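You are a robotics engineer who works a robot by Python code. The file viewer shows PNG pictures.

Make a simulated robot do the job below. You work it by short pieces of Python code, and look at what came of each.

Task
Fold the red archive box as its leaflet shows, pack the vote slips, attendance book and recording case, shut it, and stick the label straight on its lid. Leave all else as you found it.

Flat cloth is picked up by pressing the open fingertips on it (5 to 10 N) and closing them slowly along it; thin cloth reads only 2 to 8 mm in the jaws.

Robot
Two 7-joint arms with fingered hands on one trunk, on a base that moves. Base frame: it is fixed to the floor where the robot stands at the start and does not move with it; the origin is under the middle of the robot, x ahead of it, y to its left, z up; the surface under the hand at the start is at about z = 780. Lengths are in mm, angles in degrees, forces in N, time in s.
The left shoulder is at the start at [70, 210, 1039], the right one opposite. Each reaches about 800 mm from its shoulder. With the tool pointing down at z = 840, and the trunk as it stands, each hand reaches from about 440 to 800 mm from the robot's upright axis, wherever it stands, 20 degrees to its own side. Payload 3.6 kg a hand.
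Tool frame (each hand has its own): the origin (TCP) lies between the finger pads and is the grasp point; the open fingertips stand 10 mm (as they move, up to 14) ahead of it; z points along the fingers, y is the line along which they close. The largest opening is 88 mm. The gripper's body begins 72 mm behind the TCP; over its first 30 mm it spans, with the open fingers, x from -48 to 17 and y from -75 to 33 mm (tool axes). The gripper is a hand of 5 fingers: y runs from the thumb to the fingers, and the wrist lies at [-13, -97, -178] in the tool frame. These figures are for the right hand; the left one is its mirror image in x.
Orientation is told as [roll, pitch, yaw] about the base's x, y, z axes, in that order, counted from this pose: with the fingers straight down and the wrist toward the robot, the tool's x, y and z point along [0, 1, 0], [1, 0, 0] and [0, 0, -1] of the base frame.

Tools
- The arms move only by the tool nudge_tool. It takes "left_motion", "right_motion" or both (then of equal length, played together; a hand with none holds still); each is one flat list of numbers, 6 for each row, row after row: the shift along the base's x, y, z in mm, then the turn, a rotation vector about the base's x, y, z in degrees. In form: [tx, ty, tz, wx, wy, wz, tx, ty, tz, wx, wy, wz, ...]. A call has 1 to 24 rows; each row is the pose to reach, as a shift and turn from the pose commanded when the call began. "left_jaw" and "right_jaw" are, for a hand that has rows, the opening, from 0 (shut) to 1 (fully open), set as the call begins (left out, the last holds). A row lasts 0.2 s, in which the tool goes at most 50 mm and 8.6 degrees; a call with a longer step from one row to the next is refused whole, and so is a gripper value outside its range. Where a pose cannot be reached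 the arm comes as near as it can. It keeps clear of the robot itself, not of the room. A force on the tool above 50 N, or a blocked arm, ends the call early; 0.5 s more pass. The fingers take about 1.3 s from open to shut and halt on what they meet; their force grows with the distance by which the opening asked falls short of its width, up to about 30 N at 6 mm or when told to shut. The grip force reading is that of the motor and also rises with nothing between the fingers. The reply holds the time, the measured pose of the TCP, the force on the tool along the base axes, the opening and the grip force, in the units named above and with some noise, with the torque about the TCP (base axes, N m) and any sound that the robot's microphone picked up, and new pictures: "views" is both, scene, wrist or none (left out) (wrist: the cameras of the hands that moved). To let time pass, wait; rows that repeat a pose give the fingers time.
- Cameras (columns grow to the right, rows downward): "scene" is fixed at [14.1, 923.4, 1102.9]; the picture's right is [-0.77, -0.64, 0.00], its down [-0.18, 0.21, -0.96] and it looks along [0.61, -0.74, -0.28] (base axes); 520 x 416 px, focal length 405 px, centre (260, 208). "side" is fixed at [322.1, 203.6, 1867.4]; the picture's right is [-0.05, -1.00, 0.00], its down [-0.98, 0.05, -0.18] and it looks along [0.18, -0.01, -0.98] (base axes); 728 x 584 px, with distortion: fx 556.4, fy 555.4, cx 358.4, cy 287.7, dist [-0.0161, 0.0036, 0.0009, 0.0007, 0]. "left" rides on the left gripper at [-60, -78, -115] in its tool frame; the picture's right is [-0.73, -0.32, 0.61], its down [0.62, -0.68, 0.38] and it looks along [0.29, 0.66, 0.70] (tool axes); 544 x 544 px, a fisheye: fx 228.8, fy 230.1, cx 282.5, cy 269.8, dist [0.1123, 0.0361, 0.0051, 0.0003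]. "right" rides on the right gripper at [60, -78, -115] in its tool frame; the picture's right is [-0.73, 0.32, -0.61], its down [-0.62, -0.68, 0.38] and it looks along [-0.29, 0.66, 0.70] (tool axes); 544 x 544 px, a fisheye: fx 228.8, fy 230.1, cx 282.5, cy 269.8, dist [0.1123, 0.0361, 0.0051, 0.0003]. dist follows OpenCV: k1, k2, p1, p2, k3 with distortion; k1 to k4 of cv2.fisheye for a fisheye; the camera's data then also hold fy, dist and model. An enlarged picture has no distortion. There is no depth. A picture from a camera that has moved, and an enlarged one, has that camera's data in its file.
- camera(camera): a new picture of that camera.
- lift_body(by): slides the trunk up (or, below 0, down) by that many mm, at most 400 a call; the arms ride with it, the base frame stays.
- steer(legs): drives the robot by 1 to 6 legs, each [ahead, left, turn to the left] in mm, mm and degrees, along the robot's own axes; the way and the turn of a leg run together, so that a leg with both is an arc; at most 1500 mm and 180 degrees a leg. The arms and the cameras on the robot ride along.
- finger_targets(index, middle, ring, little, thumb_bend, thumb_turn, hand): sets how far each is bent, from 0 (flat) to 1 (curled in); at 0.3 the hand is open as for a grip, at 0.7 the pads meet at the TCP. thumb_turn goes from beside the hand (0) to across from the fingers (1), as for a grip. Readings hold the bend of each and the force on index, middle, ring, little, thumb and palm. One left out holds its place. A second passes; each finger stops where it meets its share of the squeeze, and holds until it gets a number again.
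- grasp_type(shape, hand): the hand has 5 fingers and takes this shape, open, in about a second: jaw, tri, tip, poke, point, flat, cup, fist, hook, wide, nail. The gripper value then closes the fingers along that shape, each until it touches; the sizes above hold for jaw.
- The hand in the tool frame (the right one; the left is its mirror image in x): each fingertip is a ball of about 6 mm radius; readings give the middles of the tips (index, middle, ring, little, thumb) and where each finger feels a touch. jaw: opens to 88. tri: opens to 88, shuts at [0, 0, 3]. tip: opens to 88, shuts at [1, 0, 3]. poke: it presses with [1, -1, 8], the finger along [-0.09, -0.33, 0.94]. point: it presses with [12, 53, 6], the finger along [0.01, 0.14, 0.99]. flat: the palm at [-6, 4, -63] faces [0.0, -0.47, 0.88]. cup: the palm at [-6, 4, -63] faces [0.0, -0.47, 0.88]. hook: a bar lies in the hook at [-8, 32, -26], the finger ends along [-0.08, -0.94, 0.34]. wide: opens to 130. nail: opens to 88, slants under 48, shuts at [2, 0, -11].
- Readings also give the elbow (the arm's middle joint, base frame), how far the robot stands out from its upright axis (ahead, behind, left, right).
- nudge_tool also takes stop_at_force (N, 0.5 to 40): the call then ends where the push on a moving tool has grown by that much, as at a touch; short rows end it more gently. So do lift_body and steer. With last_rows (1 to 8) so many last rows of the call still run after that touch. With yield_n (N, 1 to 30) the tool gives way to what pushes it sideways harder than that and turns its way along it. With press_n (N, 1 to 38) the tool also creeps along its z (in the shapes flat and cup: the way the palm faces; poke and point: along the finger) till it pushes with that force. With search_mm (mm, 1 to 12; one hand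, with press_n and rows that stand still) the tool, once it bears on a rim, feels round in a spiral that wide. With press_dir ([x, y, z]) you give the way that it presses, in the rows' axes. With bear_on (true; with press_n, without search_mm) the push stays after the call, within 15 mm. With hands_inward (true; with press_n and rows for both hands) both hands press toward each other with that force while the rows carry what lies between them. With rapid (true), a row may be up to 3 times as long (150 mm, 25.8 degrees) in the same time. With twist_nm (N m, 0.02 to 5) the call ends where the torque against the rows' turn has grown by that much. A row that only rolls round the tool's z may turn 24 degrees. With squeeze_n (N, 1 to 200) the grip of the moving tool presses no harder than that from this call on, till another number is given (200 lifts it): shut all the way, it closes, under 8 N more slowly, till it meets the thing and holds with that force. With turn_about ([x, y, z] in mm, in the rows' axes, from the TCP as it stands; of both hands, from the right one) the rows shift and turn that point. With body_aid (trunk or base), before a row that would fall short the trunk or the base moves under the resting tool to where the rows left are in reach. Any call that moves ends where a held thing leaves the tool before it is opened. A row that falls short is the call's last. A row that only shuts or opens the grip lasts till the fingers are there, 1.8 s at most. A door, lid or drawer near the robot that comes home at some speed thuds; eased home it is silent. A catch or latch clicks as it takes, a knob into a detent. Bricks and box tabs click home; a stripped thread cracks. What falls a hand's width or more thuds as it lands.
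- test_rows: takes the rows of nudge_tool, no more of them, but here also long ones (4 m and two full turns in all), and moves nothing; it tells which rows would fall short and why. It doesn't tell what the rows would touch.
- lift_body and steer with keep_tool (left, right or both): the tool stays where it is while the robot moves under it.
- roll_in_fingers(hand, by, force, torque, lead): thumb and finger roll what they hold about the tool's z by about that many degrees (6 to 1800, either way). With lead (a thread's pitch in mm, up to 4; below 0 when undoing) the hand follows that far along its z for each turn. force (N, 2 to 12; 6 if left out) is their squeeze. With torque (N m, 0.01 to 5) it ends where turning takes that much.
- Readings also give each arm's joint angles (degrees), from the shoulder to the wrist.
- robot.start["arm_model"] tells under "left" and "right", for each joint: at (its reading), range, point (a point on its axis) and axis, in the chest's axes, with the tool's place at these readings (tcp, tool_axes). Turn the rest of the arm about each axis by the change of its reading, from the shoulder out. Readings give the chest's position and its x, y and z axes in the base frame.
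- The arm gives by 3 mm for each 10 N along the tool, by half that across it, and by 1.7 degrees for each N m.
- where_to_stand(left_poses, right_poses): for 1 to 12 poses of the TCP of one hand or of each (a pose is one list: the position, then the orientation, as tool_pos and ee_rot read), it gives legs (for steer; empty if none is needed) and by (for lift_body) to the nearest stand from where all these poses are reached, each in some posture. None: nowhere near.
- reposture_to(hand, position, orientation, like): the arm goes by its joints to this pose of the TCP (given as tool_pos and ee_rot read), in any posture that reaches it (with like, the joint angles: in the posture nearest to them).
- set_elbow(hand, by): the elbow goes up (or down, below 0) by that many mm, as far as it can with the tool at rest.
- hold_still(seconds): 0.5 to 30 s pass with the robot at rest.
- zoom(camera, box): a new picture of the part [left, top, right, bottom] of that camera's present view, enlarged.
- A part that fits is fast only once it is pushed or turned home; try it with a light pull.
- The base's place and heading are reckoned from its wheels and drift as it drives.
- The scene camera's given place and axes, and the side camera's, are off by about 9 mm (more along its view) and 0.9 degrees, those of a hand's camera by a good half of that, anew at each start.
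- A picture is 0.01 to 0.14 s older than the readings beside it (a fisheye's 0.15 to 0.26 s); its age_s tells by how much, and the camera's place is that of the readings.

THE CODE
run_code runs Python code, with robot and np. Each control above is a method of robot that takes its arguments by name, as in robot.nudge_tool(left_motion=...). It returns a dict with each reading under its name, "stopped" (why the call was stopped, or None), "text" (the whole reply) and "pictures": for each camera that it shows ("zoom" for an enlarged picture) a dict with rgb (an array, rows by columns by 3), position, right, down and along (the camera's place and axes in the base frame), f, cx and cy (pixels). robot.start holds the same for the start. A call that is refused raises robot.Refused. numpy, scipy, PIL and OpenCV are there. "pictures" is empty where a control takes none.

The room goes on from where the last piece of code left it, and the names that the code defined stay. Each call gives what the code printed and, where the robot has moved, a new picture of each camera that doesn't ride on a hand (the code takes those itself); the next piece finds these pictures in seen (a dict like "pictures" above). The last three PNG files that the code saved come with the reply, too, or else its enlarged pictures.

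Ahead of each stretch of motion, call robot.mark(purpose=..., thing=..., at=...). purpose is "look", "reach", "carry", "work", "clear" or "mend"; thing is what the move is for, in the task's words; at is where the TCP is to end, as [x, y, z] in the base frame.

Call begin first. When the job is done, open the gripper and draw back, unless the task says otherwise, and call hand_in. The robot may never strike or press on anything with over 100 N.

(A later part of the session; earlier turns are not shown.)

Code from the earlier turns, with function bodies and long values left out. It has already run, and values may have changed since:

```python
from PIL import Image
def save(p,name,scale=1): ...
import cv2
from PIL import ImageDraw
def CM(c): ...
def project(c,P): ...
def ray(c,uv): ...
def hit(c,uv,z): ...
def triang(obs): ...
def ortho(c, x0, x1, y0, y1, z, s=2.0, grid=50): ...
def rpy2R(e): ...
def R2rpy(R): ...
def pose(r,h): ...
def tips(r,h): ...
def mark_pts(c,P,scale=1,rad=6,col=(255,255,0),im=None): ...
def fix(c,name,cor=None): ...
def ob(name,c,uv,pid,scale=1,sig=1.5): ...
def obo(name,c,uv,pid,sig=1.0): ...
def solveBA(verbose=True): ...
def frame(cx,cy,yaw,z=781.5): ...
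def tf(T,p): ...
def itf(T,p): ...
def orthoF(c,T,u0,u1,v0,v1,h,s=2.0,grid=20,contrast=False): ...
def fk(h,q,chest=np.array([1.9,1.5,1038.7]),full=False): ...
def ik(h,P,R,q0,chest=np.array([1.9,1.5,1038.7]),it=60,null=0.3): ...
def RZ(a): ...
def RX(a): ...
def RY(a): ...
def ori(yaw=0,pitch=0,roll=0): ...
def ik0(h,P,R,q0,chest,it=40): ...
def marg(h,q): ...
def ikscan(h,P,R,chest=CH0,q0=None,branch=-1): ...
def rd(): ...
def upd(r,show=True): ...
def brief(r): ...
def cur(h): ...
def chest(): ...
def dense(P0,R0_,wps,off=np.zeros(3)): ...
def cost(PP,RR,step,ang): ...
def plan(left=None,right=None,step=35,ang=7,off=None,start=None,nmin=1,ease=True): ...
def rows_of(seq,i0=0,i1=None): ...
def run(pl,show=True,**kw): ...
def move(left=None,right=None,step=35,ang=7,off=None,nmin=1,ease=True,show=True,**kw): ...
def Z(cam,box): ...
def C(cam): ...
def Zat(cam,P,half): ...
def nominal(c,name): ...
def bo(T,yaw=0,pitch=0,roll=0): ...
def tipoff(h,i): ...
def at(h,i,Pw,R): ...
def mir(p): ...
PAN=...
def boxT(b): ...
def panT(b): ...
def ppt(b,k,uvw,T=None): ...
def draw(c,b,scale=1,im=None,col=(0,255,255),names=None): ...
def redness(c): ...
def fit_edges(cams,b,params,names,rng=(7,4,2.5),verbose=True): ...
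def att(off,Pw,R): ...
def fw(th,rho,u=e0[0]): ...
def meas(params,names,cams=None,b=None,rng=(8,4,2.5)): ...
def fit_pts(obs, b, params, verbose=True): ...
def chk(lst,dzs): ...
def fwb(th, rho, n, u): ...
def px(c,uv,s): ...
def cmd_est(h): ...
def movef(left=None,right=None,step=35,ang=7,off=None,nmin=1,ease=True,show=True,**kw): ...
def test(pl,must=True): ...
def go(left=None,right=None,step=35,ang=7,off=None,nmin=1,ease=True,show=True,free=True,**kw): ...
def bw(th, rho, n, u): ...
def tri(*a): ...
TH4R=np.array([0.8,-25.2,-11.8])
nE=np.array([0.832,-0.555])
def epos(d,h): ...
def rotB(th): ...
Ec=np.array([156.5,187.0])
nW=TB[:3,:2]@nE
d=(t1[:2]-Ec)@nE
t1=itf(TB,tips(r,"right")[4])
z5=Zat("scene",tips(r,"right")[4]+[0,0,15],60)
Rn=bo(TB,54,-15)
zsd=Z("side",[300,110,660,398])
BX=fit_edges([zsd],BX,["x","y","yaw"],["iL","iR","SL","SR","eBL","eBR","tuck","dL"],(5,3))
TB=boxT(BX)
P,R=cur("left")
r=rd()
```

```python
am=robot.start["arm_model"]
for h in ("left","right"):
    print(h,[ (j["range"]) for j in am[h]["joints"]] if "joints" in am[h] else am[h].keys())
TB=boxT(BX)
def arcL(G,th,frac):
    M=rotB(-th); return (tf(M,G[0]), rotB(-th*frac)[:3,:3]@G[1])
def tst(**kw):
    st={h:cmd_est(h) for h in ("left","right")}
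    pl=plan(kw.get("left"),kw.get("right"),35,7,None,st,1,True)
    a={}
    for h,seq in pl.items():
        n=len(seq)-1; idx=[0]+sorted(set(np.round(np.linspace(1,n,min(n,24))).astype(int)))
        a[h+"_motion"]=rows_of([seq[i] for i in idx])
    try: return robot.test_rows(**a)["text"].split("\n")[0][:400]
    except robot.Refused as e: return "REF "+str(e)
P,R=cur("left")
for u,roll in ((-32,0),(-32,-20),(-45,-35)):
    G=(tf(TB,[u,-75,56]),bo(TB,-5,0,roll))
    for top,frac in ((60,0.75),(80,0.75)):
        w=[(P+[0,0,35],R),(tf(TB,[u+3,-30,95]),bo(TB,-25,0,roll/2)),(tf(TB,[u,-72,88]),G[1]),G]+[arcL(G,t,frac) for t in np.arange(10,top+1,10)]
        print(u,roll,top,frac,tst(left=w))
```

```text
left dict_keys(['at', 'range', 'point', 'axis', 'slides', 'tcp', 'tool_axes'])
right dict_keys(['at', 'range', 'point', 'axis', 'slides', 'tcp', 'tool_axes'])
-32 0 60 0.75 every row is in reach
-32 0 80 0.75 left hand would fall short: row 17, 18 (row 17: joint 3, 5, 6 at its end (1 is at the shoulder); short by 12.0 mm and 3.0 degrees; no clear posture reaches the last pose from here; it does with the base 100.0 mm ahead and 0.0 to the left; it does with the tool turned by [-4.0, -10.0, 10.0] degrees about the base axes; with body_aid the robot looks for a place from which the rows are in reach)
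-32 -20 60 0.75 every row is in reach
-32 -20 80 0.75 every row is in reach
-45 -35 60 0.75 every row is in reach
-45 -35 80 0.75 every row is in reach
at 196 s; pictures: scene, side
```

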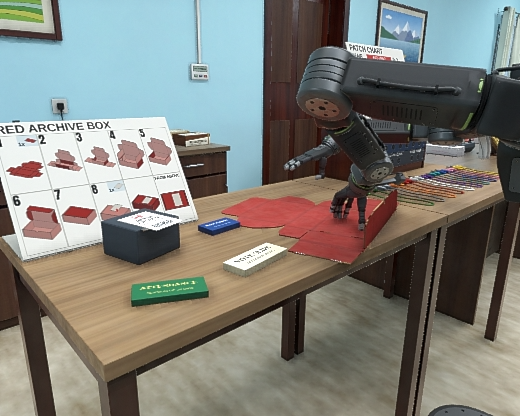

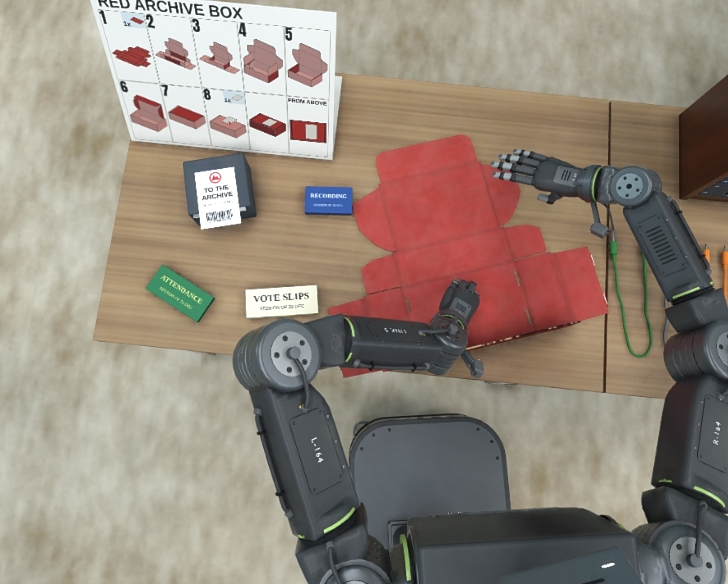

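```python
print(am["left"]["range"],am["right"]["range"])
def panpts(b,names,M=np.eye(4),ds=8):
    from matplotlib.path import Path
    T=panT(b); out=[]
    for k in names:
        poly=np.array(PAN[k][3],float); lo=poly.min(0); hi=poly.max(0)
        g=np.array([(x,y) for x in np.linspace(lo[0],hi[0],max(2,int((hi[0]-lo[0])/ds)+1)) for y in np.linspace(lo[1],hi[1],max(2,int((hi[1]-lo[1])/ds)+1))])
        out.append(tf(M@T[k],np.c_[g,np.full(len(g),1.5)]))
    return np.concatenate(out)
```

```text
[[-66.0, 170.0], [-23.0, 147.0], [-147.0, 147.0], [2.0, 144.0], [-164.0, 164.0], [-81.0, 81.0], [-172.0, 172.0]] [[-66.0, 170.0], [-23.0, 147.0], [-147.0, 147.0], [2.0, 144.0], [-164.0, 164.0], [-81.0, 81.0], [-172.0, 172.0]]
at 196 s; pictures: none, as the robot has not moved
```

```python
P,R=cur("right")
c=Zat("side",P+R@np.array([0,-50,-110]),170)
pts=[P+R@np.array(x,float) for x in ([0,0,0],[60,-78,-115],[-13,-97,-178],[-13,0,-75])]
im=Image.fromarray(c["rgb"]); d=ImageDraw.Draw(im)
for p in pts:
    x,y=project(c,p); d.ellipse([x-3,y-3,x+3,y+3],fill=(255,0,0))
im.save("a.png"); print(c["f"]/np.linalg.norm(pts[2]-c["position"]),im.size)
P,R=cur("left")
c=Zat("scene",P+R@np.array([0,-50,-110]),170)
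pts=[P+R@np.array(x,float) for x in ([0,0,0],[-60,-78,-115],[13,-97,-178],[13,0,-75])]
im=Image.fromarray(c["rgb"]); d=ImageDraw.Draw(im)
for p in pts:
    x,y=project(c,p); d.ellipse([x-3,y-3,x+3,y+3],fill=(255,0,0))
im.save("b.png"); print(c["f"]/np.linalg.norm(pts[2]-c["position"]),im.size)
```

```text
2.1624222248137968 (728, 581)
1.621006593468217 (520, 416)
at 198 s; pictures: a.png, b.png
```

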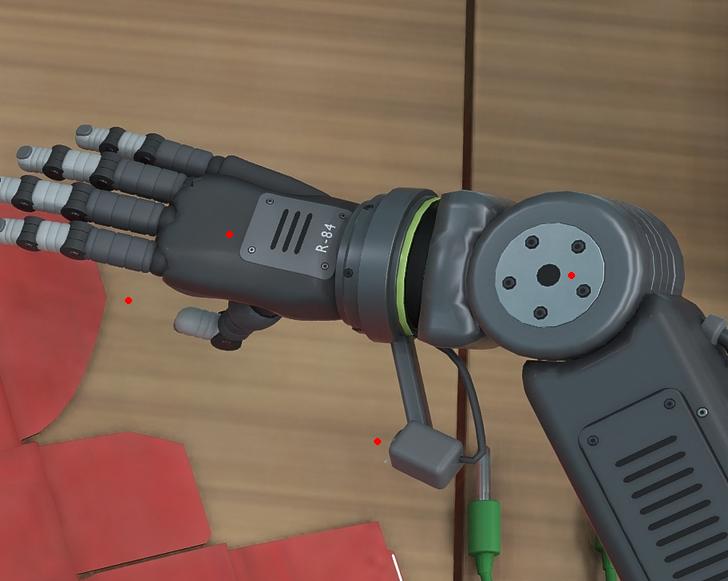

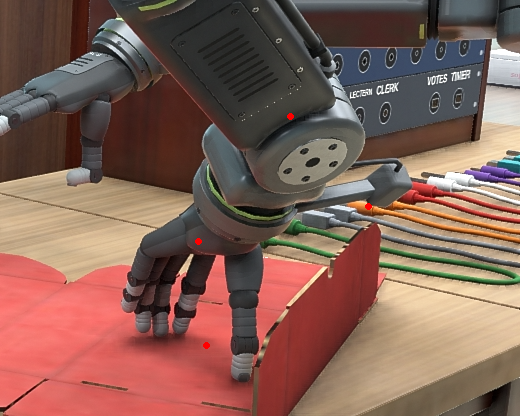

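```python
from scipy.spatial import cKDTree
def spheres(h,P,R,jaw=1.0,elbow=None,tipsl=None):
    m=np.array([1 if h=="right" else -1,1,1.]); S=[]
    def add(n,p,r): S.append((n,P+R@(np.array(p,float)*m),r))
    add("cam",(66,-92,-130),20); add("stalk",(35,-75,-135),12); add("cable",(45,-97,-155),10)
    add("wrist",(-13,-97,-178),48); add("flange",(-13,-55,-130),38); add("palm",(-13,-25,-100),28)
    op=np.array([[5,49,2],[-9,50,3],[-23,50,0],[-36,48,-16],[0,-50,1]],float); sh=np.array([[5,6,3],[-9,6,3],[-23,6,0],[-36,8,-10],[0,-7,3]],float)
    tp=sh+(op-sh)*jaw if tipsl is None else np.array(tipsl,float)*m
    for i,x in enumerate((8,-7,-22,-36)):
        k=np.array([x,3,-72.]); t=tp[i]; mid=(k+t)/2+np.array([0,1,-0.3])*(20-8*jaw)
        for s in (0,.33,.66): add("f%d"%i,k+(mid-k)*s,10); add("f%d"%i,mid+(t-mid)*s,8)
        add("tip%d"%i,t,6.5)
    k=np.array([0,-35,-85.])
    for s in (0,.2,.4,.6,.8): add("th",k+(tp[4]-k)*s+np.array([0,-8,0])*np.sin(np.pi*s),13-6*s)
    add("thtip",tp[4],7)
    if elbow is not None:
        w=P+R@(np.array([-13,-97,-178.])*m)
        for s in np.linspace(0.15,1,10): S.append(("fore",w+(np.array(elbow)-w)*s,44))
    return S
def clear(S,pts,skip=(),n=3):
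    t=cKDTree(pts); d={}
    for nm,p,r in S:
        if nm.startswith(tuple(skip)) if skip else False: continue
        d[nm]=min(d.get(nm,1e9),t.query(p)[0]-r)
    return [(k,round(v)) for k,v in sorted(d.items(),key=lambda x:x[1])[:n]]
def ikn(h,P,R,q0=None):
    q,e,J,pts=ik0(h,np.array(P,float),R,q0 if q0 is not None else rd()[h+"_joint angles"],chest(),80); return q,e,pts[3]
FRONT=["base","F","eFR","eFL","SR","pR","iR","SL","pL","iL"]
for u,v,yaw,pitch,roll in ((55,110,90,0,0),(55,112,110,0,0),(55,108,100,0,10),(60,108,105,0,12),(60,108,90,0,15),(60,108,75,0,15)):
    PR=(tf(TB,[u,v,11]),bo(TB,yaw,pitch,roll)); q,e,el=ikn("right",*PR)
    S=spheres("right",*PR,1,el); P,R=cur("right")
    print((u,v,yaw,pitch,roll),np.round(q).astype(int),round(e,3),np.round(el),tst(right=[(PR[0]+[0,0,30],PR[1]),PR])[:90])
    print("   tips",np.round([itf(TB,p) for n,p,r in S if "tip" in n]).astype(int).tolist())
    for th in (55,65,75): print("   ",th,clear(S,panpts(BX,FRONT,rotB(-th)),skip=("tip","f0")))
```

```text
(55, 110, 90, 0, 0) [ 73  23 -82  58 112 -71 -74] 0.0 [ 354. -303. 1009.] every row is in reach
   tips [[6, 105, 9], [5, 119, 8], [5, 133, 11], [7, 146, 27], [105, 110, 10]]
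Traceback (most recent call last):
  File "code64", line 34, in <module>
    for th in (55,65,75): print("   ",th,clear(S,panpts(BX,FRONT,rotB(-th)),skip=("tip","f0")))
                                                 ~~~~~~^^^^^^^^^^^^^^^^^^^^
  File "code62", line 3, in panpts
    from matplotlib.path import Path
ModuleNotFoundError: No module named 'matplotlib'
at 200 s; pictures: scene, side
```

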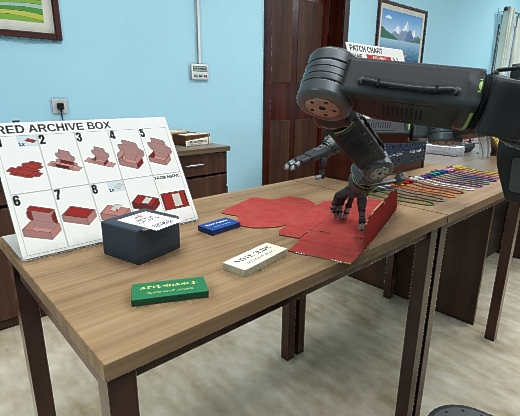

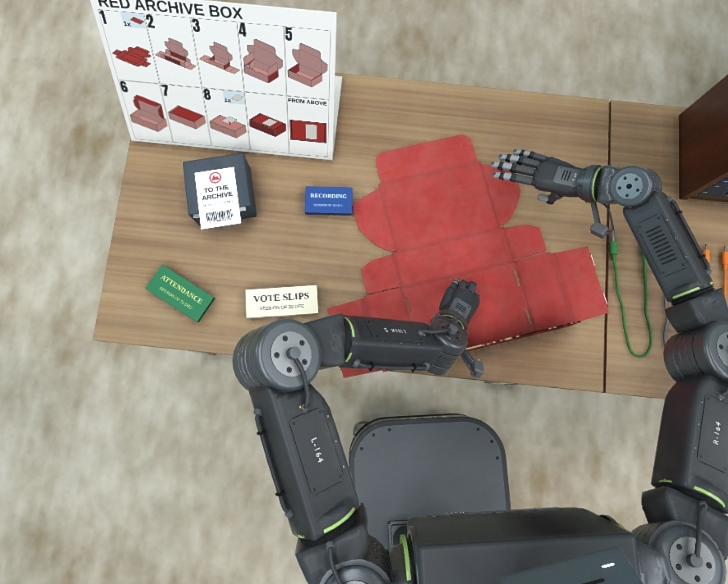

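```python
def panpts(b,names,M=np.eye(4),ds=6):
    T=panT(b); out=[]
    for k in names:
        poly=np.array(PAN[k][3],float); lo=poly.min(0); hi=poly.max(0); pc=poly.astype(np.float32)
        g=[(x,y) for x in np.linspace(lo[0],hi[0],max(2,int((hi[0]-lo[0])/ds)+1)) for y in np.linspace(lo[1],hi[1],max(2,int((hi[1]-lo[1])/ds)+1)) if cv2.pointPolygonTest(pc,(float(x),float(y)),True)>-0.5]
        g=np.array(g+list(poly))
        out.append(tf(M@T[k],np.c_[g,np.full(len(g),1.5)]))
    return np.concatenate(out)
for u,v,yaw,pitch,roll in ((55,110,90,0,0),(55,112,110,0,0),(55,108,100,0,10),(60,108,105,0,12),(60,108,90,0,15),(60,108,75,0,15)):
    PR=(tf(TB,[u,v,11]),bo(TB,yaw,pitch,roll)); q,e,el=ikn("right",*PR)
    S=spheres("right",*PR,1,el)
    print((u,v,yaw,pitch,roll),np.round(q).astype(int),round(e,3),np.round(itf(TB,el)),"wrist",np.round(itf(TB,S[3][1])))
    print("   tips",np.round([itf(TB,p) for n,p,r in S if "tip" in n]).astype(int).tolist())
    for th in (55,65,75): print("   ",th,clear(S,panpts(BX,FRONT,rotB(-th)),skip=("tip","f0")))
```

```text
(55, 110, 90, 0, 0) [ 73  23 -82  58 112 -71 -74] 0.0 [ 243. -153.  229.] wrist [152. 123. 189.]
   tips [[6, 105, 9], [5, 119, 8], [5, 133, 11], [7, 146, 27], [105, 110, 10]]
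    55 [('fore', -5), ('cam', -2), ('cable', 12)]
    65 [('fore', -14), ('cam', -9), ('cable', -6)]
    75 [('wrist', -15), ('cam', -13), ('fore', -9)]
(55, 112, 110, 0, 0) [ 75  12 -81  38 114 -87 -99] 0.0 [ 189. -128.  235.] wrist [142. 157. 189.]
   tips [[11, 91, 9], [5, 103, 8], [0, 117, 11], [-2, 129, 27], [102, 129, 10]]
    55 [('fore', 0), ('cam', 23), ('f1', 28)]
    65 [('fore', -7), ('cam', 7), ('cable', 19)]
    75 [('fore', -9), ('cable', -8), ('cam', -2)]
(55, 108, 100, 0, 10) [ 76   6 -83  26 115 -91 -91] 0.0 [ 159. -120.  239.] wrist [143. 168. 184.]
   tips [[8, 94, 10], [4, 108, 6], [2, 122, 7], [1, 137, 21], [104, 117, 10]]
    55 [('fore', 1), ('cam', 20), ('f1', 32)]
    65 [('fore', -7), ('cam', -1), ('cable', 25)]
    75 [('cam', -11), ('fore', -10), ('cable', 1)]
(60, 108, 105, 0, 12) [ 76   7 -80  28 112 -95 -92] 0.028 [ 120. -113.  245.] wrist [141. 181. 182.]
   tips [[14, 90, 10], [10, 103, 6], [6, 117, 6], [4, 133, 19], [108, 121, 10]]
    55 [('fore', 1), ('f1', 28), ('cam', 32)]
    65 [('fore', -6), ('cam', 7), ('f1', 28)]
    75 [('cam', -9), ('fore', -9), ('cable', 11)]
(60, 108, 90, 0, 15) [ 76   7 -82  24 117 -90 -82] 0.0 [ 163. -121.  237.] wrist [157. 167. 180.]
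   tips [[11, 103, 10], [10, 116, 6], [10, 130, 5], [12, 147, 17], [110, 108, 10]]
    55 [('fore', -3), ('cam', 16), ('thtip', 27)]
    65 [('fore', -11), ('cam', -6), ('cable', 22)]
    75 [('cam', -15), ('fore', -14), ('cable', -1)]
(60, 108, 75, 0, 15) [ 74  19 -82  47 117 -75 -61] 0.0 [ 225. -144.  229.] wrist [169. 140. 180.]
   tips [[11, 116, 10], [14, 129, 6], [17, 142, 5], [24, 158, 17], [108, 95, 10]]
    55 [('fore', -5), ('cam', -5), ('thtip', 14)]
    65 [('cam', -16), ('fore', -14), ('cable', 1)]
    75 [('fore', -19), ('cam', -18), ('wrist', -7)]
at 200 s; pictures: none, as the robot has not moved
```

```python
for u,v,yaw,pitch,roll in ((125,106,90,0,0),(122,104,80,3,0),(122,106,85,3,4)):
    PR=(tf(TB,[u,v,11]),bo(TB,yaw,pitch,roll)); q,e,el=ikn("right",*PR)
    S=spheres("right",*PR,1,el)
    print((u,v,yaw,pitch,roll),np.round(q).astype(int),round(e,3),np.round(itf(TB,el)),"wrist",np.round(itf(TB,S[3][1])))
    print("   tips",np.round([itf(TB,p) for n,p,r in S if "tip" in n]).astype(int).tolist())
    for th in (55,65,70,75): print("   ",th,clear(S,panpts(BX,FRONT,rotB(-th)),skip=("tip",)))
# hook pull reach
HK=np.array([-8,32,-26.])
for yaw in (0,15):
  print("yaw",yaw); q0=None
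  for th,pitch in ((20,5),(30,0),(50,-10),(70,-20),(90,-32),(110,-45),(128,-55)):
    R=rotB(-pitch)[:3,:3]@bo(TB,yaw,0,0); PR=att(HK,bw(th,200,0,140),R); q,e,el=ikn("right",*PR,q0); q0=q
    b=dict(BX,B=th); S=spheres("right",*PR,1,el)
    print(th,np.round(PR[0]),np.round(q).astype(int),round(e,3),clear(S,panpts(b,["lid","tuck","dR","B","eBR"]),skip=("tip","f0","f1","f2","f3","th")))
```

```text
(125, 106, 90, 0, 0) [ 73  28 -80  54 114 -76 -82] 0.0 [ 268. -167.  231.] wrist [222. 119. 189.]
   tips [[76, 101, 9], [75, 115, 8], [75, 129, 11], [77, 142, 27], [175, 106, 10]]
    55 [('cam', 15), ('fore', 21), ('thtip', 25)]
    65 [('cam', 7), ('stalk', 11), ('fore', 13)]
    70 [('cam', -5), ('flange', 6), ('stalk', 8)]
    75 [('cam', -17), ('flange', -5), ('stalk', 6)]
(122, 104, 80, 3, 0) [ 74  32 -83  64 110 -67 -68] 0.0 [ 285. -179.  236.] wrist [210. 102. 194.]
   tips [[73, 108, 6], [75, 122, 5], [77, 135, 8], [80, 148, 24], [171, 95, 13]]
    55 [('cam', -11), ('stalk', 11), ('cable', 13)]
    65 [('cam', -11), ('stalk', -3), ('flange', 6)]
    70 [('cam', -17), ('stalk', -6), ('flange', -6)]
    75 [('flange', -15), ('stalk', -8), ('cam', -8)]
(122, 106, 85, 3, 4) [ 75  27 -82  53 113 -75 -75] 0.0 [ 262. -162.  236.] wrist [212. 124. 192.]
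   tips [[73, 105, 7], [73, 119, 5], [74, 133, 7], [77, 147, 22], [172, 102, 13]]
    55 [('cam', -1), ('fore', 19), ('thtip', 21)]
    65 [('cam', -4), ('stalk', 4), ('fore', 10)]
    70 [('cam', -4), ('stalk', -3), ('fore', 6)]
    75 [('cam', -12), ('stalk', -6), ('flange', -5)]
yaw 0
20 [ 709. -123.  827.] [  88   17 -104   49   84  -48   27] 0.0 [('palm', 63), ('flange', 93), ('cam', 127)]
30 [ 696. -126.  856.] [  93   24 -107   64   76  -46   39] 0.0 [('palm', 65), ('flange', 96), ('cam', 132)]
50 [ 657. -133.  904.] [ 100   36 -110   89   57  -45   61] 0.0 [('palm', 66), ('flange', 98), ('cam', 139)]
70 [ 604. -143.  934.] [ 102   48 -109  111   37  -51   78] 0.0 [('palm', 66), ('flange', 98), ('stalk', 140)]
90 [ 544. -154.  942.] [  98   59 -109  130   13  -58   91] 0.0 [('palm', 65), ('flange', 97), ('stalk', 137)]
110 [ 486. -165.  928.] [  86   67 -112  142  -19  -67  102] 0.0 [('palm', 65), ('flange', 92), ('stalk', 131)]
128 [ 439. -174.  898.] [  73   69 -119  144  -50  -75  110] 0.0 [('palm', 59), ('flange', 83), ('stalk', 122)]
yaw 15
20 [ 709. -132.  827.] [ 85  18 -97  43  95 -48  -1] 0.0 [('palm', 62), ('flange', 91), ('cam', 133)]
30 [ 697. -134.  856.] [  89   26 -101   60   88  -44   11] 0.0 [('palm', 63), ('flange', 93), ('cam', 140)]
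50 [ 658. -141.  903.] [  97   39 -105   86   70  -38   34] 0.0 [('palm', 64), ('flange', 96), ('stalk', 145)]
70 [ 605. -152.  934.] [  99   52 -105  108   46  -40   54] 0.0 [('palm', 65), ('flange', 97), ('stalk', 146)]
90 [ 545. -163.  942.] [  91   64 -101  128   18  -44   70] 0.0 [('palm', 66), ('flange', 98), ('stalk', 145)]
110 [ 487. -174.  928.] [ 76  74 -99 140 -18 -48  87] 0.0 [('palm', 66), ('flange', 97), ('stalk', 140)]
128 [ 440. -183.  897.] [  61   78 -104  142  -54  -55  102] 0.0 [('palm', 64), ('flange', 89), ('stalk', 131)]
at 200 s; pictures: none, as the robot has not moved
```

```python
PRs=(tf(TB,[127,106,14]),bo(TB,90,0,0))
robot.mark(purpose="reach",thing="red archive box: back wall (right hand) and front wall (left hand)",at=PRs[0].round().tolist())
upd(robot.grasp_type(shape="jaw",hand="right"),False)
P,R=cur("left"); u=-36; roll=-18
G=(tf(TB,[u,-75,56]),bo(TB,-2,0,roll))
wl=[(P+[0,0,40],R),(tf(TB,[u+5,-25,95]),bo(TB,-25,0,roll/2)),(tf(TB,[u,-72,92]),G[1]),G]
wr=[(PRs[0]+[8,0,30],PRs[1]),PRs]
r=go(left=wl,right=wr,left_jaw=0.75,right_jaw=1.0)
print(np.round(itf(TB,tips(r,"left"))),np.round(itf(TB,tips(r,"right"))))
save(draw(C("left"),BX,1.5,names=["F","base"]).__array__(),"a.png"); save(draw(C("right"),BX,1.5,names=["B","eBR","base"]).__array__(),"b.png")
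```

```text
t 204.3 stopped: None
  L [377.2, -13.2, 831.6] [-18.4, 0.4, 7.9] F [0.9, 0.2, 0.1] w 67.4 ff [0.1, 0.0, 0.0, 0.1, 0.0, 0.0] q [104, 17, -122, 136, 38, -77, 148]
  R [588.1, -144.6, 794.2] [0.0, -0.1, 100.5] F [0.3, 0.6, 1.0] w 83.0 ff [0.1, 0.0, 0.0, 0.0, 0.0, 0.0] q [77, 30, -88, 55, 120, -73, -84]
  > left joints allow a turn about the tool's z of: [360.0, -40.0]
  > right joints allow a turn about the tool's z of: [50.0, -10.0]
[[ -30.  -38.   50.]
 [ -43.  -37.   45.]
 [ -57.  -36.   44.]
 [ -72.  -37.   51.]
 [ -38. -116.   49.]] [[ 81. 103.  13.]
 [ 80. 116.  12.]
 [ 80. 131.  14.]
 [ 82. 143.  30.]
 [181. 107.  13.]]
Traceback (most recent call last):
  File "code67", line 10, in <module>
    save(draw(C("left"),BX,1.5,names=["F","base"]).__array__(),"a.png"); save(draw(C("right"),BX,1.5,names=["B","eBR","base"]).__array__(),"b.png")
         ^^^^^^^^^^^^^^^^^^^^^^^^^^^^^^^^^^^^^^^^^^^^^^^^^^^
AttributeError: 'Image' object has no attribute '__array__'
at 204 s; pictures: scene, side
```

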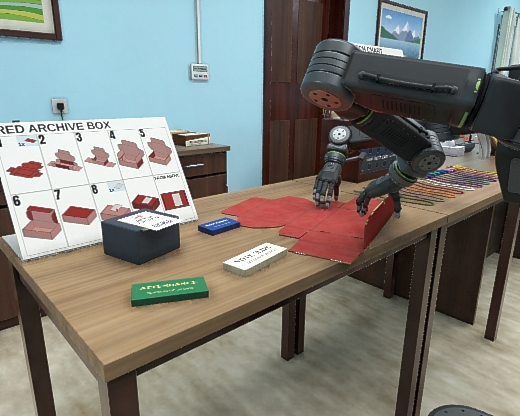

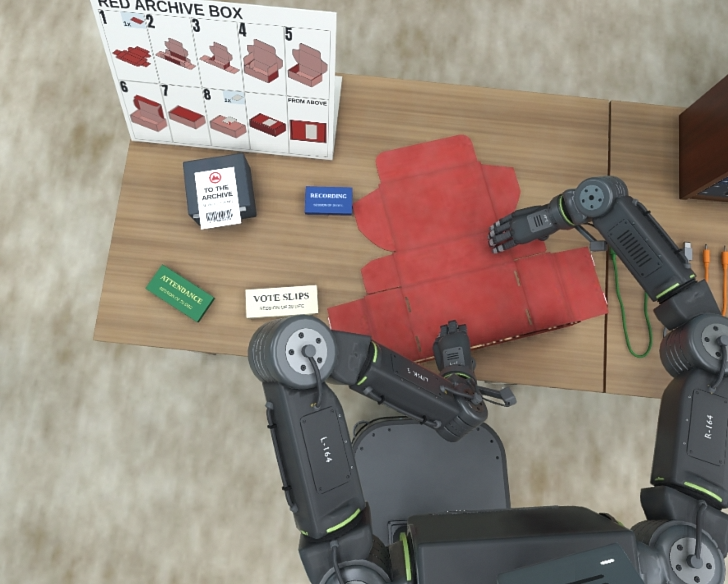

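```python
draw(C("left"),BX,1.5,names=["F","base"]).save("a.png"); draw(C("right"),BX,1.5,names=["B","eBR","base"]).save("b.png")
```

```text
at 204 s; pictures: a.png, b.png
```

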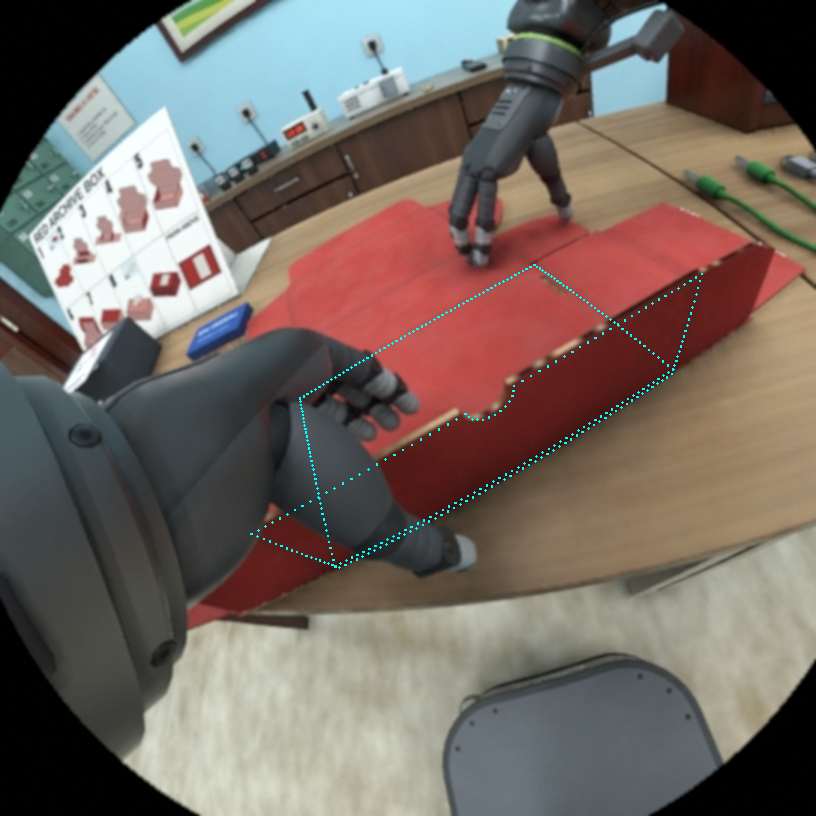

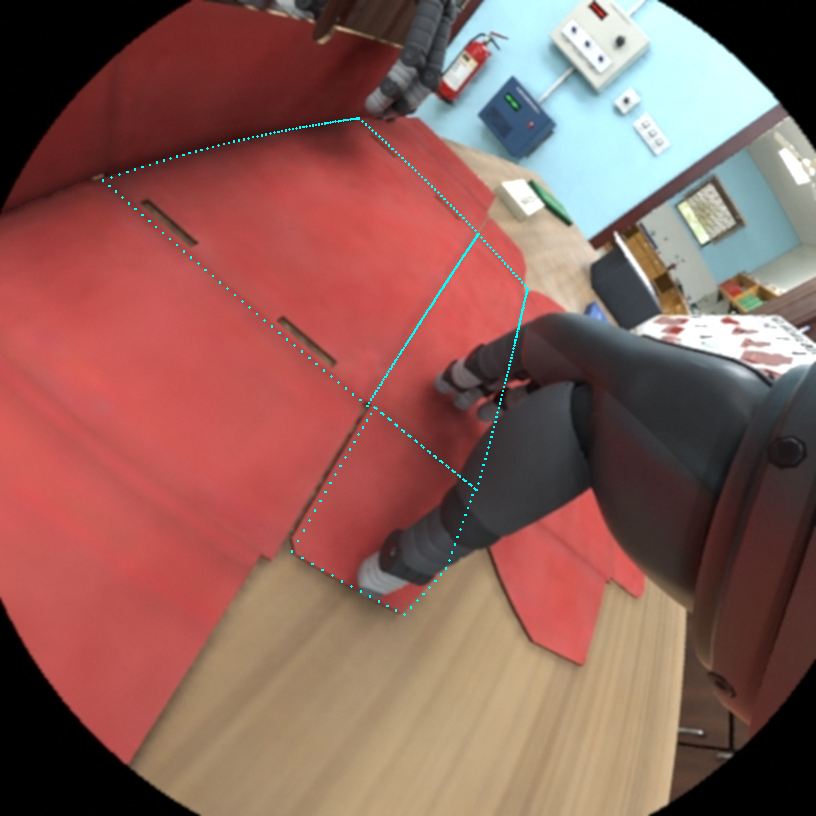

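```python
robot.mark(purpose="work",thing="red archive box: hold back wall, swing the base up to break the back crease",at=tf(rotB(-65),cur("left")[0]).round().tolist())
d=TB[:3,:3]@np.array([-3,-1,-3.])
r=upd(robot.nudge_tool(right_motion=[*d,0,0,0]*3,press_n=24,bear_on=True))
r=upd(robot.nudge_tool(left_motion=[0,0,0,0,0,0]*2,left_jaw=0,squeeze_n=22))
G=cur("left"); print(np.round(itf(TB,tips(r,"left")),1))
r=go(left=[arcL(G,t,0.8) for t in np.arange(5,36,5)],step=22,ang=6,free=False)
print(np.round(itf(TB,tips(r,"left")),1))
save(C("right"),"a.png",1.5)
```

```text
t 205.2 stopped: None
  L [377.0, -13.3, 831.8] [-18.4, 0.3, 7.9] F [-0.5, -0.1, -0.4] w 67.4 ff [0.1, 0.1, 0.1, 0.0, 0.1, 0.0] q [104, 17, -122, 136, 38, -76, 148]
  R [587.1, -142.7, 790.3] [-0.4, -1.6, 100.6] F [1.2, -3.8, 21.7] w 85.9 ff [0.0, 17.6, 0.0, 0.0, 3.2, 0.1] q [76, 29, -87, 53, 121, -73, -85]
  > right joints allow a turn about the tool's z of: [50.0, -10.0]
t 209.4 stopped: None
  L [377.3, -13.7, 831.4] [-18.3, 0.3, 7.7] F [0.0, 2.0, 0.2] w 0.2 ff [10.9, 5.4, 4.1, 1.3, 21.6, 0.0] q [104, 17, -122, 136, 38, -76, 147]
  R [588.5, -143.7, 791.6] [-0.5, -1.5, 100.5] F [1.9, -9.0, 23.7] w 80.4 ff [0.1, 20.0, 0.1, 0.0, 3.8, 0.0] q [76, 29, -86, 53, 121, -73, -86]
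  > left joints allow a turn about the tool's z of: [360.0, -40.0]
[[-31.4 -74.8  50.6]
 [-42.7 -74.   46.2]
 [-59.4 -75.   43.8]
 [-74.8 -74.5  50.3]
 [-36.5 -84.2  48.2]]
t 211.4 stopped: None
  L [434.1, -2.3, 911.9] [-19.7, 27.9, 7.3] F [-0.5, 2.2, -2.8] w 0.2 ff [10.5, 4.8, 4.7, 1.7, 21.6, 0.0] q [112, 30, -113, 114, 92, -56, 102]
  R [588.4, -142.1, 791.5] [-0.4, -1.4, 100.6] F [3.1, -7.6, 23.7] w 78.5 ff [0.0, 19.7, 0.0, 0.1, 4.1, 0.0] q [76, 29, -86, 53, 121, -73, -86]
  > left joints allow a turn about the tool's z of: [140.0, -80.0]
[[-32.1 -17.4 130.5]
 [-43.4 -19.7 126.5]
 [-58.9 -20.8 124. ]
 [-74.3 -17.1 129.9]
 [-36.2 -27.2 132.6]]
at 212 s; pictures: scene, side, a.png
```

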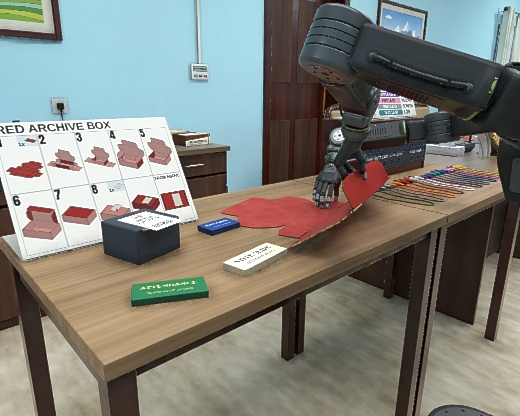

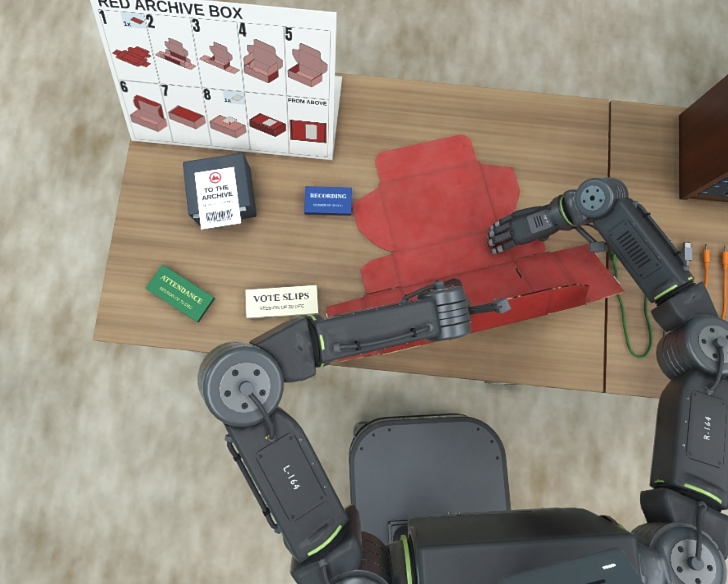

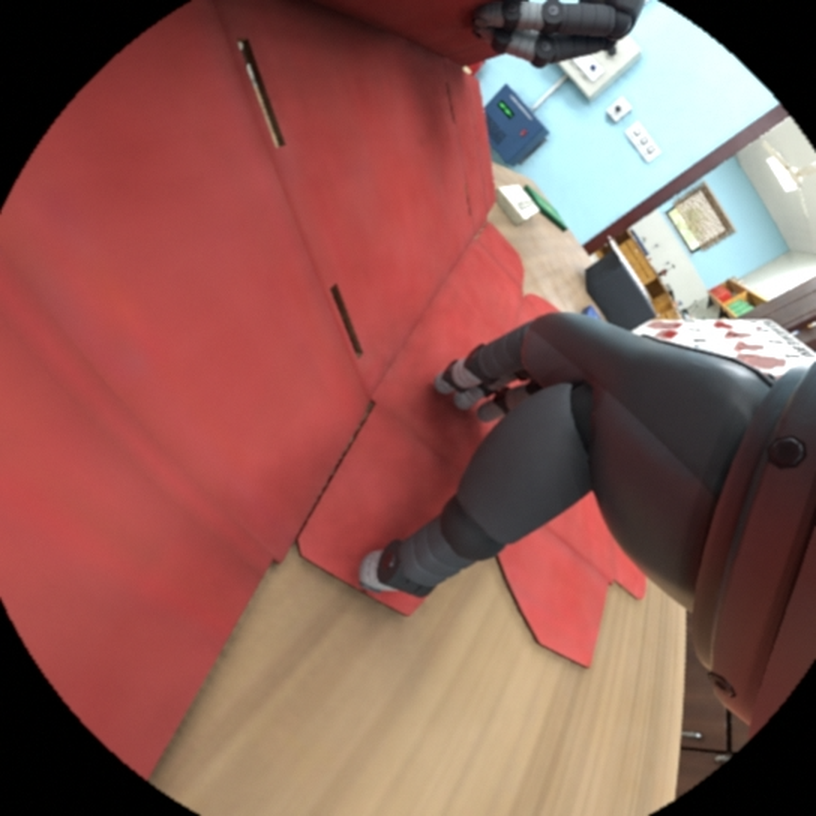

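```python
r=go(left=[arcL(G,t,0.8) for t in np.arange(40,66,5)],step=22,ang=6,free=False)
print(np.round(itf(TB,tips(r,"left")),1))
save(C("right"),"a.png",1.5); save(C("left"),"b.png",1.5); save(Zat("side",tf(TB,[100,75,80]),220),"c.png")
```

```text
t 215.4 stopped: None
  L [505.5, 11.6, 939.5] [-21.9, 52.5, 6.1] F [-2.6, 4.1, -0.8] w 0.2 ff [12.2, 3.2, 3.3, 2.4, 21.6, 0.0] q [103, 22, -107, 76, 126, -75, 68]
  R [588.5, -142.0, 790.5] [-0.3, -1.4, 100.4] F [2.7, -6.6, 22.8] w 78.5 ff [0.0, 17.8, 0.0, 0.0, 5.4, 0.0] q [76, 29, -86, 53, 121, -73, -86]
  > left joints allow a turn about the tool's z of: [100.0, -20.0]
[[-32.5  54.7 157.9]
 [-46.9  50.8 154.1]
 [-60.1  51.2 154.3]
 [-75.2  54.8 156.8]
 [-38.3  49.2 163.4]]
at 217 s; pictures: scene, side, a.png, b.png, c.png
```

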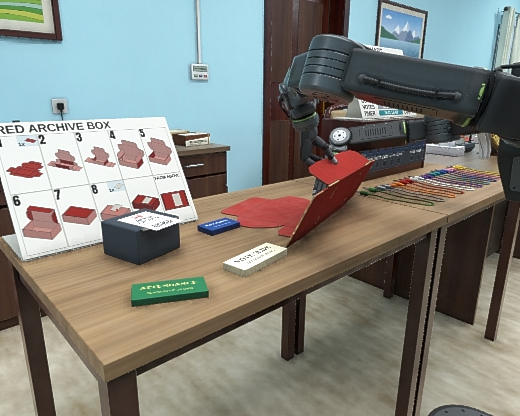

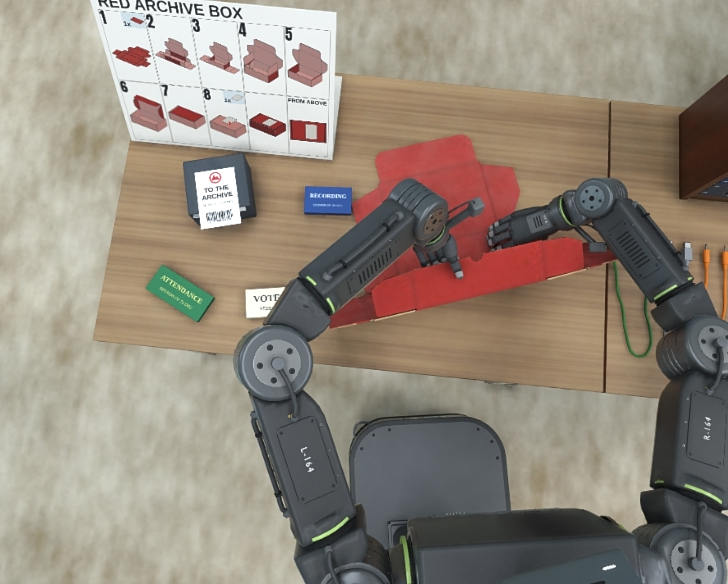

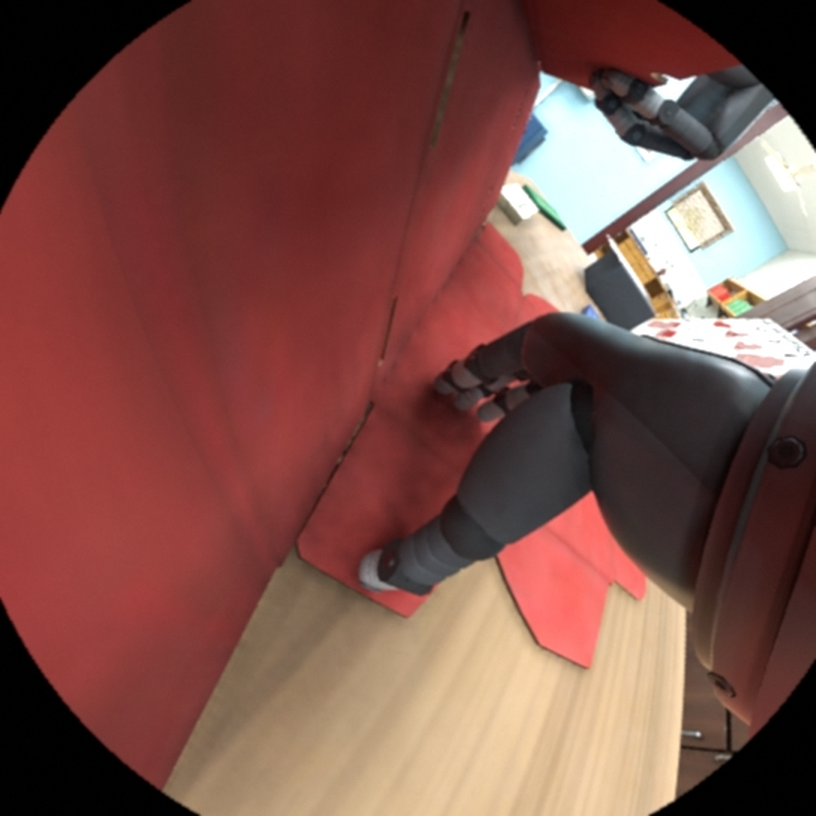

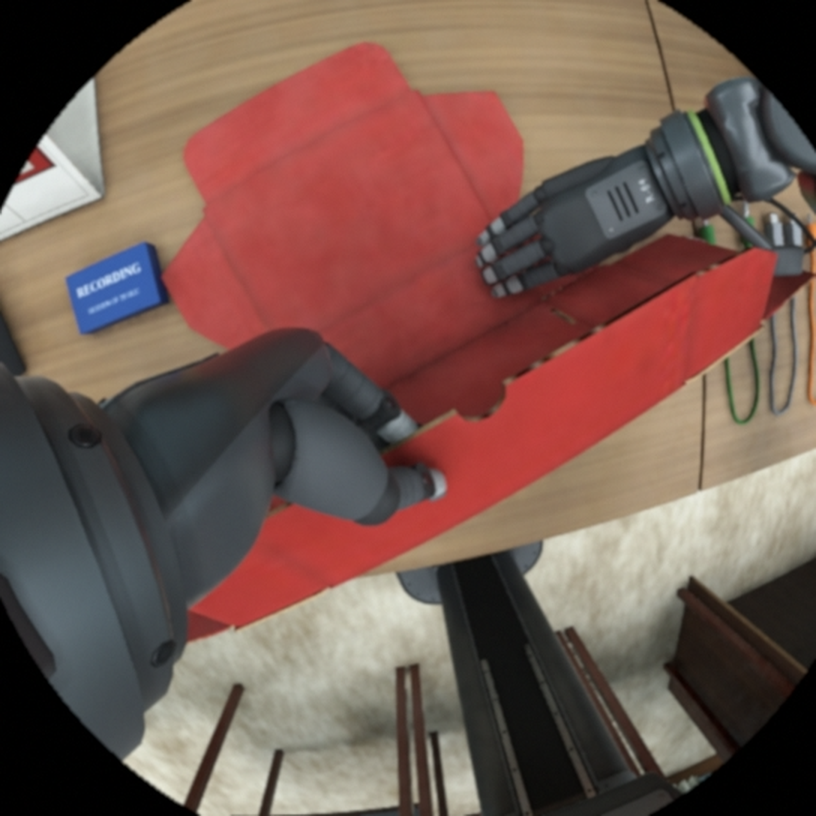

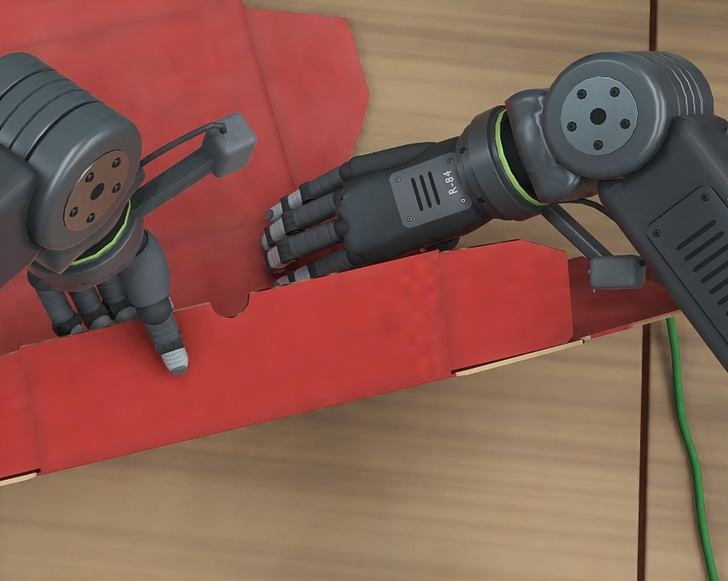

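```python
robot.mark(purpose="work",thing="red archive box: lay the base down so the back wall rises",at=G[0].round().tolist())
r=go(left=[arcL(G,t,0.8) for t in np.arange(60,37,-4)],step=28,ang=7,free=False)
robot.mark(purpose="reach",thing="red archive box: lid's right flap",at=tf(TB,[145,235,175]).round().tolist())
P,R=cur("right")
st={"left":cur("left"),"right":cmd_est("right")}
wl=[arcL(G,t,0.8) for t in (34,28,22,16,10,5,2,0)]
wr=[(tf(TB,[135,112,60]),bo(TB,88,0,0)),(tf(TB,[145,150,130]),bo(TB,60,0,0)),(tf(TB,[145,215,175]),bo(TB,15,0,0))]
pl=plan(wl,wr,35,8,None,st); test(pl); r=run(pl)
save(C("right"),"a.png",1.5); save(C("left"),"b.png",1.5)
```

```text
t 218.4 stopped: None
  L [445.4, -2.4, 916.1] [-20.3, 32.4, 7.5] F [-1.1, 4.0, 1.2] w 0.2 ff [11.9, 4.5, 1.9, 3.2, 21.9, 0.0] q [115, 28, -116, 109, 103, -54, 94]
  R [588.0, -141.7, 790.5] [-0.3, -1.4, 100.6] F [1.4, -5.8, 22.7] w 78.9 ff [0.0, 18.3, 0.0, 0.0, 4.6, 0.0] q [76, 29, -87, 53, 121, -73, -86]
  > left joints allow a turn about the tool's z of: [130.0, -70.0]
t 222.2 stopped: None
  L [377.4, -14.2, 831.1] [-18.3, 0.0, 7.1] F [0.2, 0.0, 2.3] w 0.2 ff [13.2, 5.1, 1.4, 1.5, 21.3, 0.0] q [109, 14, -126, 136, 38, -73, 153]
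  R [696.3, -139.4, 950.6] [0.3, 1.3, 25.7] F [-1.2, 0.2, 0.5] w 87.6 ff [0.0, 0.0, 0.1, 0.1, 0.0, 0.1] q [102, 26, -105, 59, 100, -52, 7]
  > left joints allow a turn about the tool's z of: [360.0, -40.0]
  > right joints allow a turn about the tool's z of: [80.0, -30.0]
at 222 s; pictures: scene, side, a.png, b.png
```

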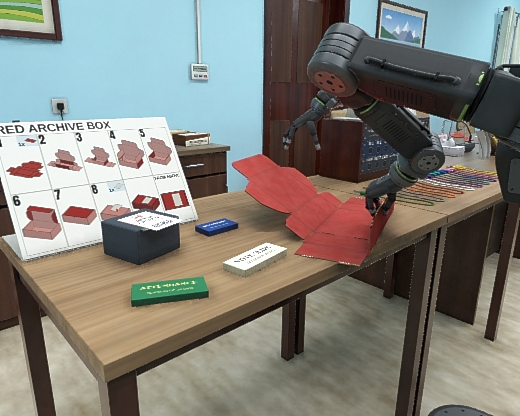

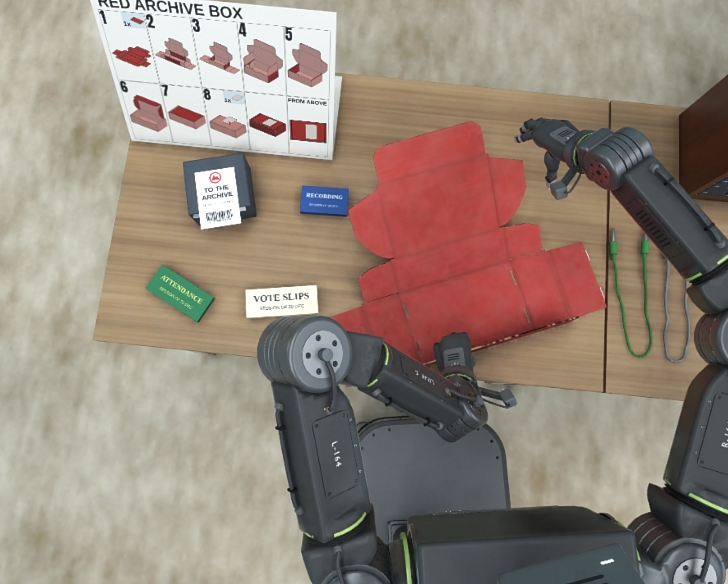

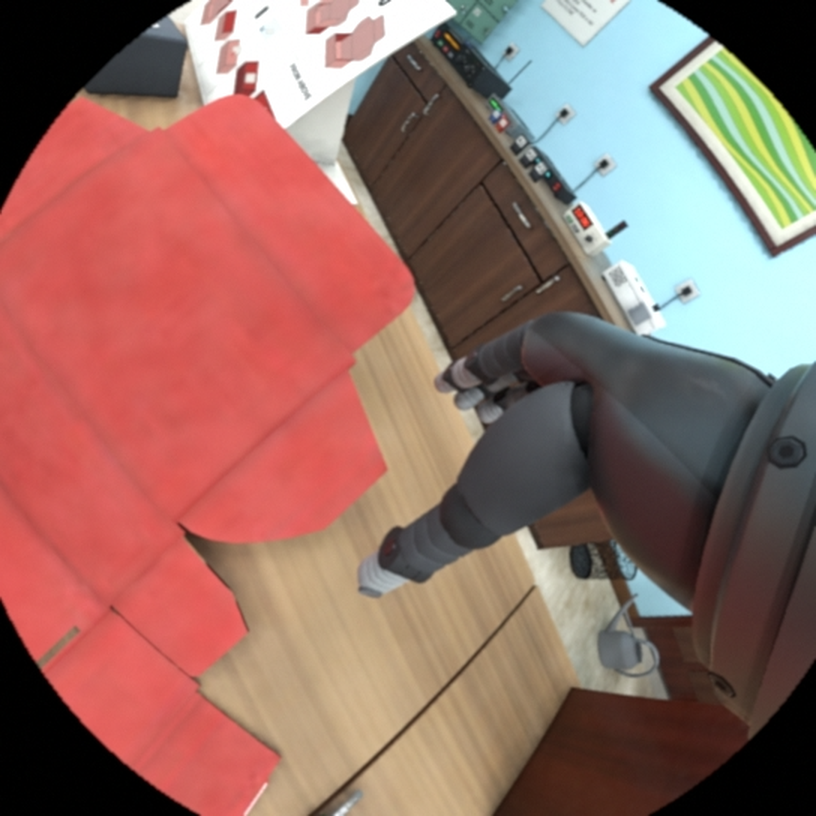

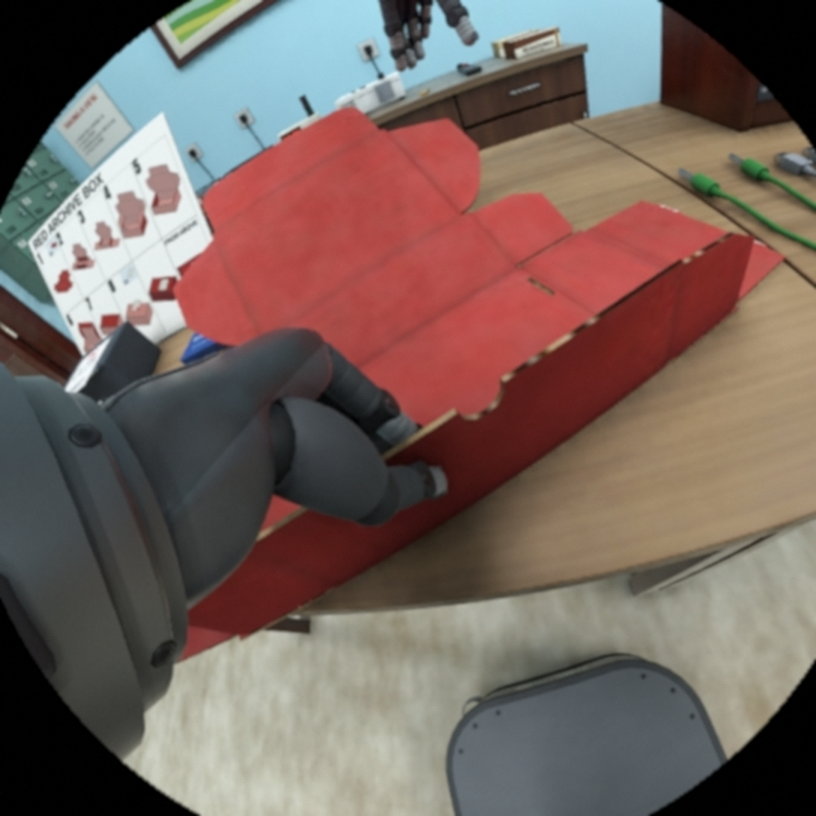

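```python
cs=C("side"); cr=C("right"); cl=C("left"); cz=Zat("side",tf(TB,[0,120,20]),330)
b=dict(BX,B=26,yaw=13)
b=fit_edges([cz,cr],b,["x","y","yaw","B"],["dR","dL","tuck","eBR","eBL","iR","SR","iL"],rng=(14,9,5,3))
b=fit_edges([cz,cr],b,["x","y","yaw","B","lid"],["dR","dL","tuck","eBR","eBL","iR","SR","iL"],rng=(4,2.5))
draw(cz,b,1.5).save("a.png"); draw(cr,b,1.5).save("b.png"); draw(cl,b,1.5).save("c.png")
r=upd(robot.grasp_type(shape="hook",hand="right"),False); print(r["right_fingertips"],r["right_bend"])
```

```text
fit n=394 med=0.84 {'x': 455.1, 'y': -28.0, 'yaw': 13.4, 'B': 32.1}
fit n=393 med=0.70 {'x': 455.9, 'y': -28.0, 'yaw': 13.4, 'B': 34.9, 'lid': -4.1}
[[5.4, 29.0, -12.5], [-9.1, 32.2, -8.0], [-23.4, 28.8, -12.0], [-38.5, 20.5, -23.2], [40.3, 42.3, -35.4]] [0.58, 0.51, 0.54, 0.62, 0.35, 0.15]
at 224 s; pictures: scene, side, a.png, b.png, c.png
```

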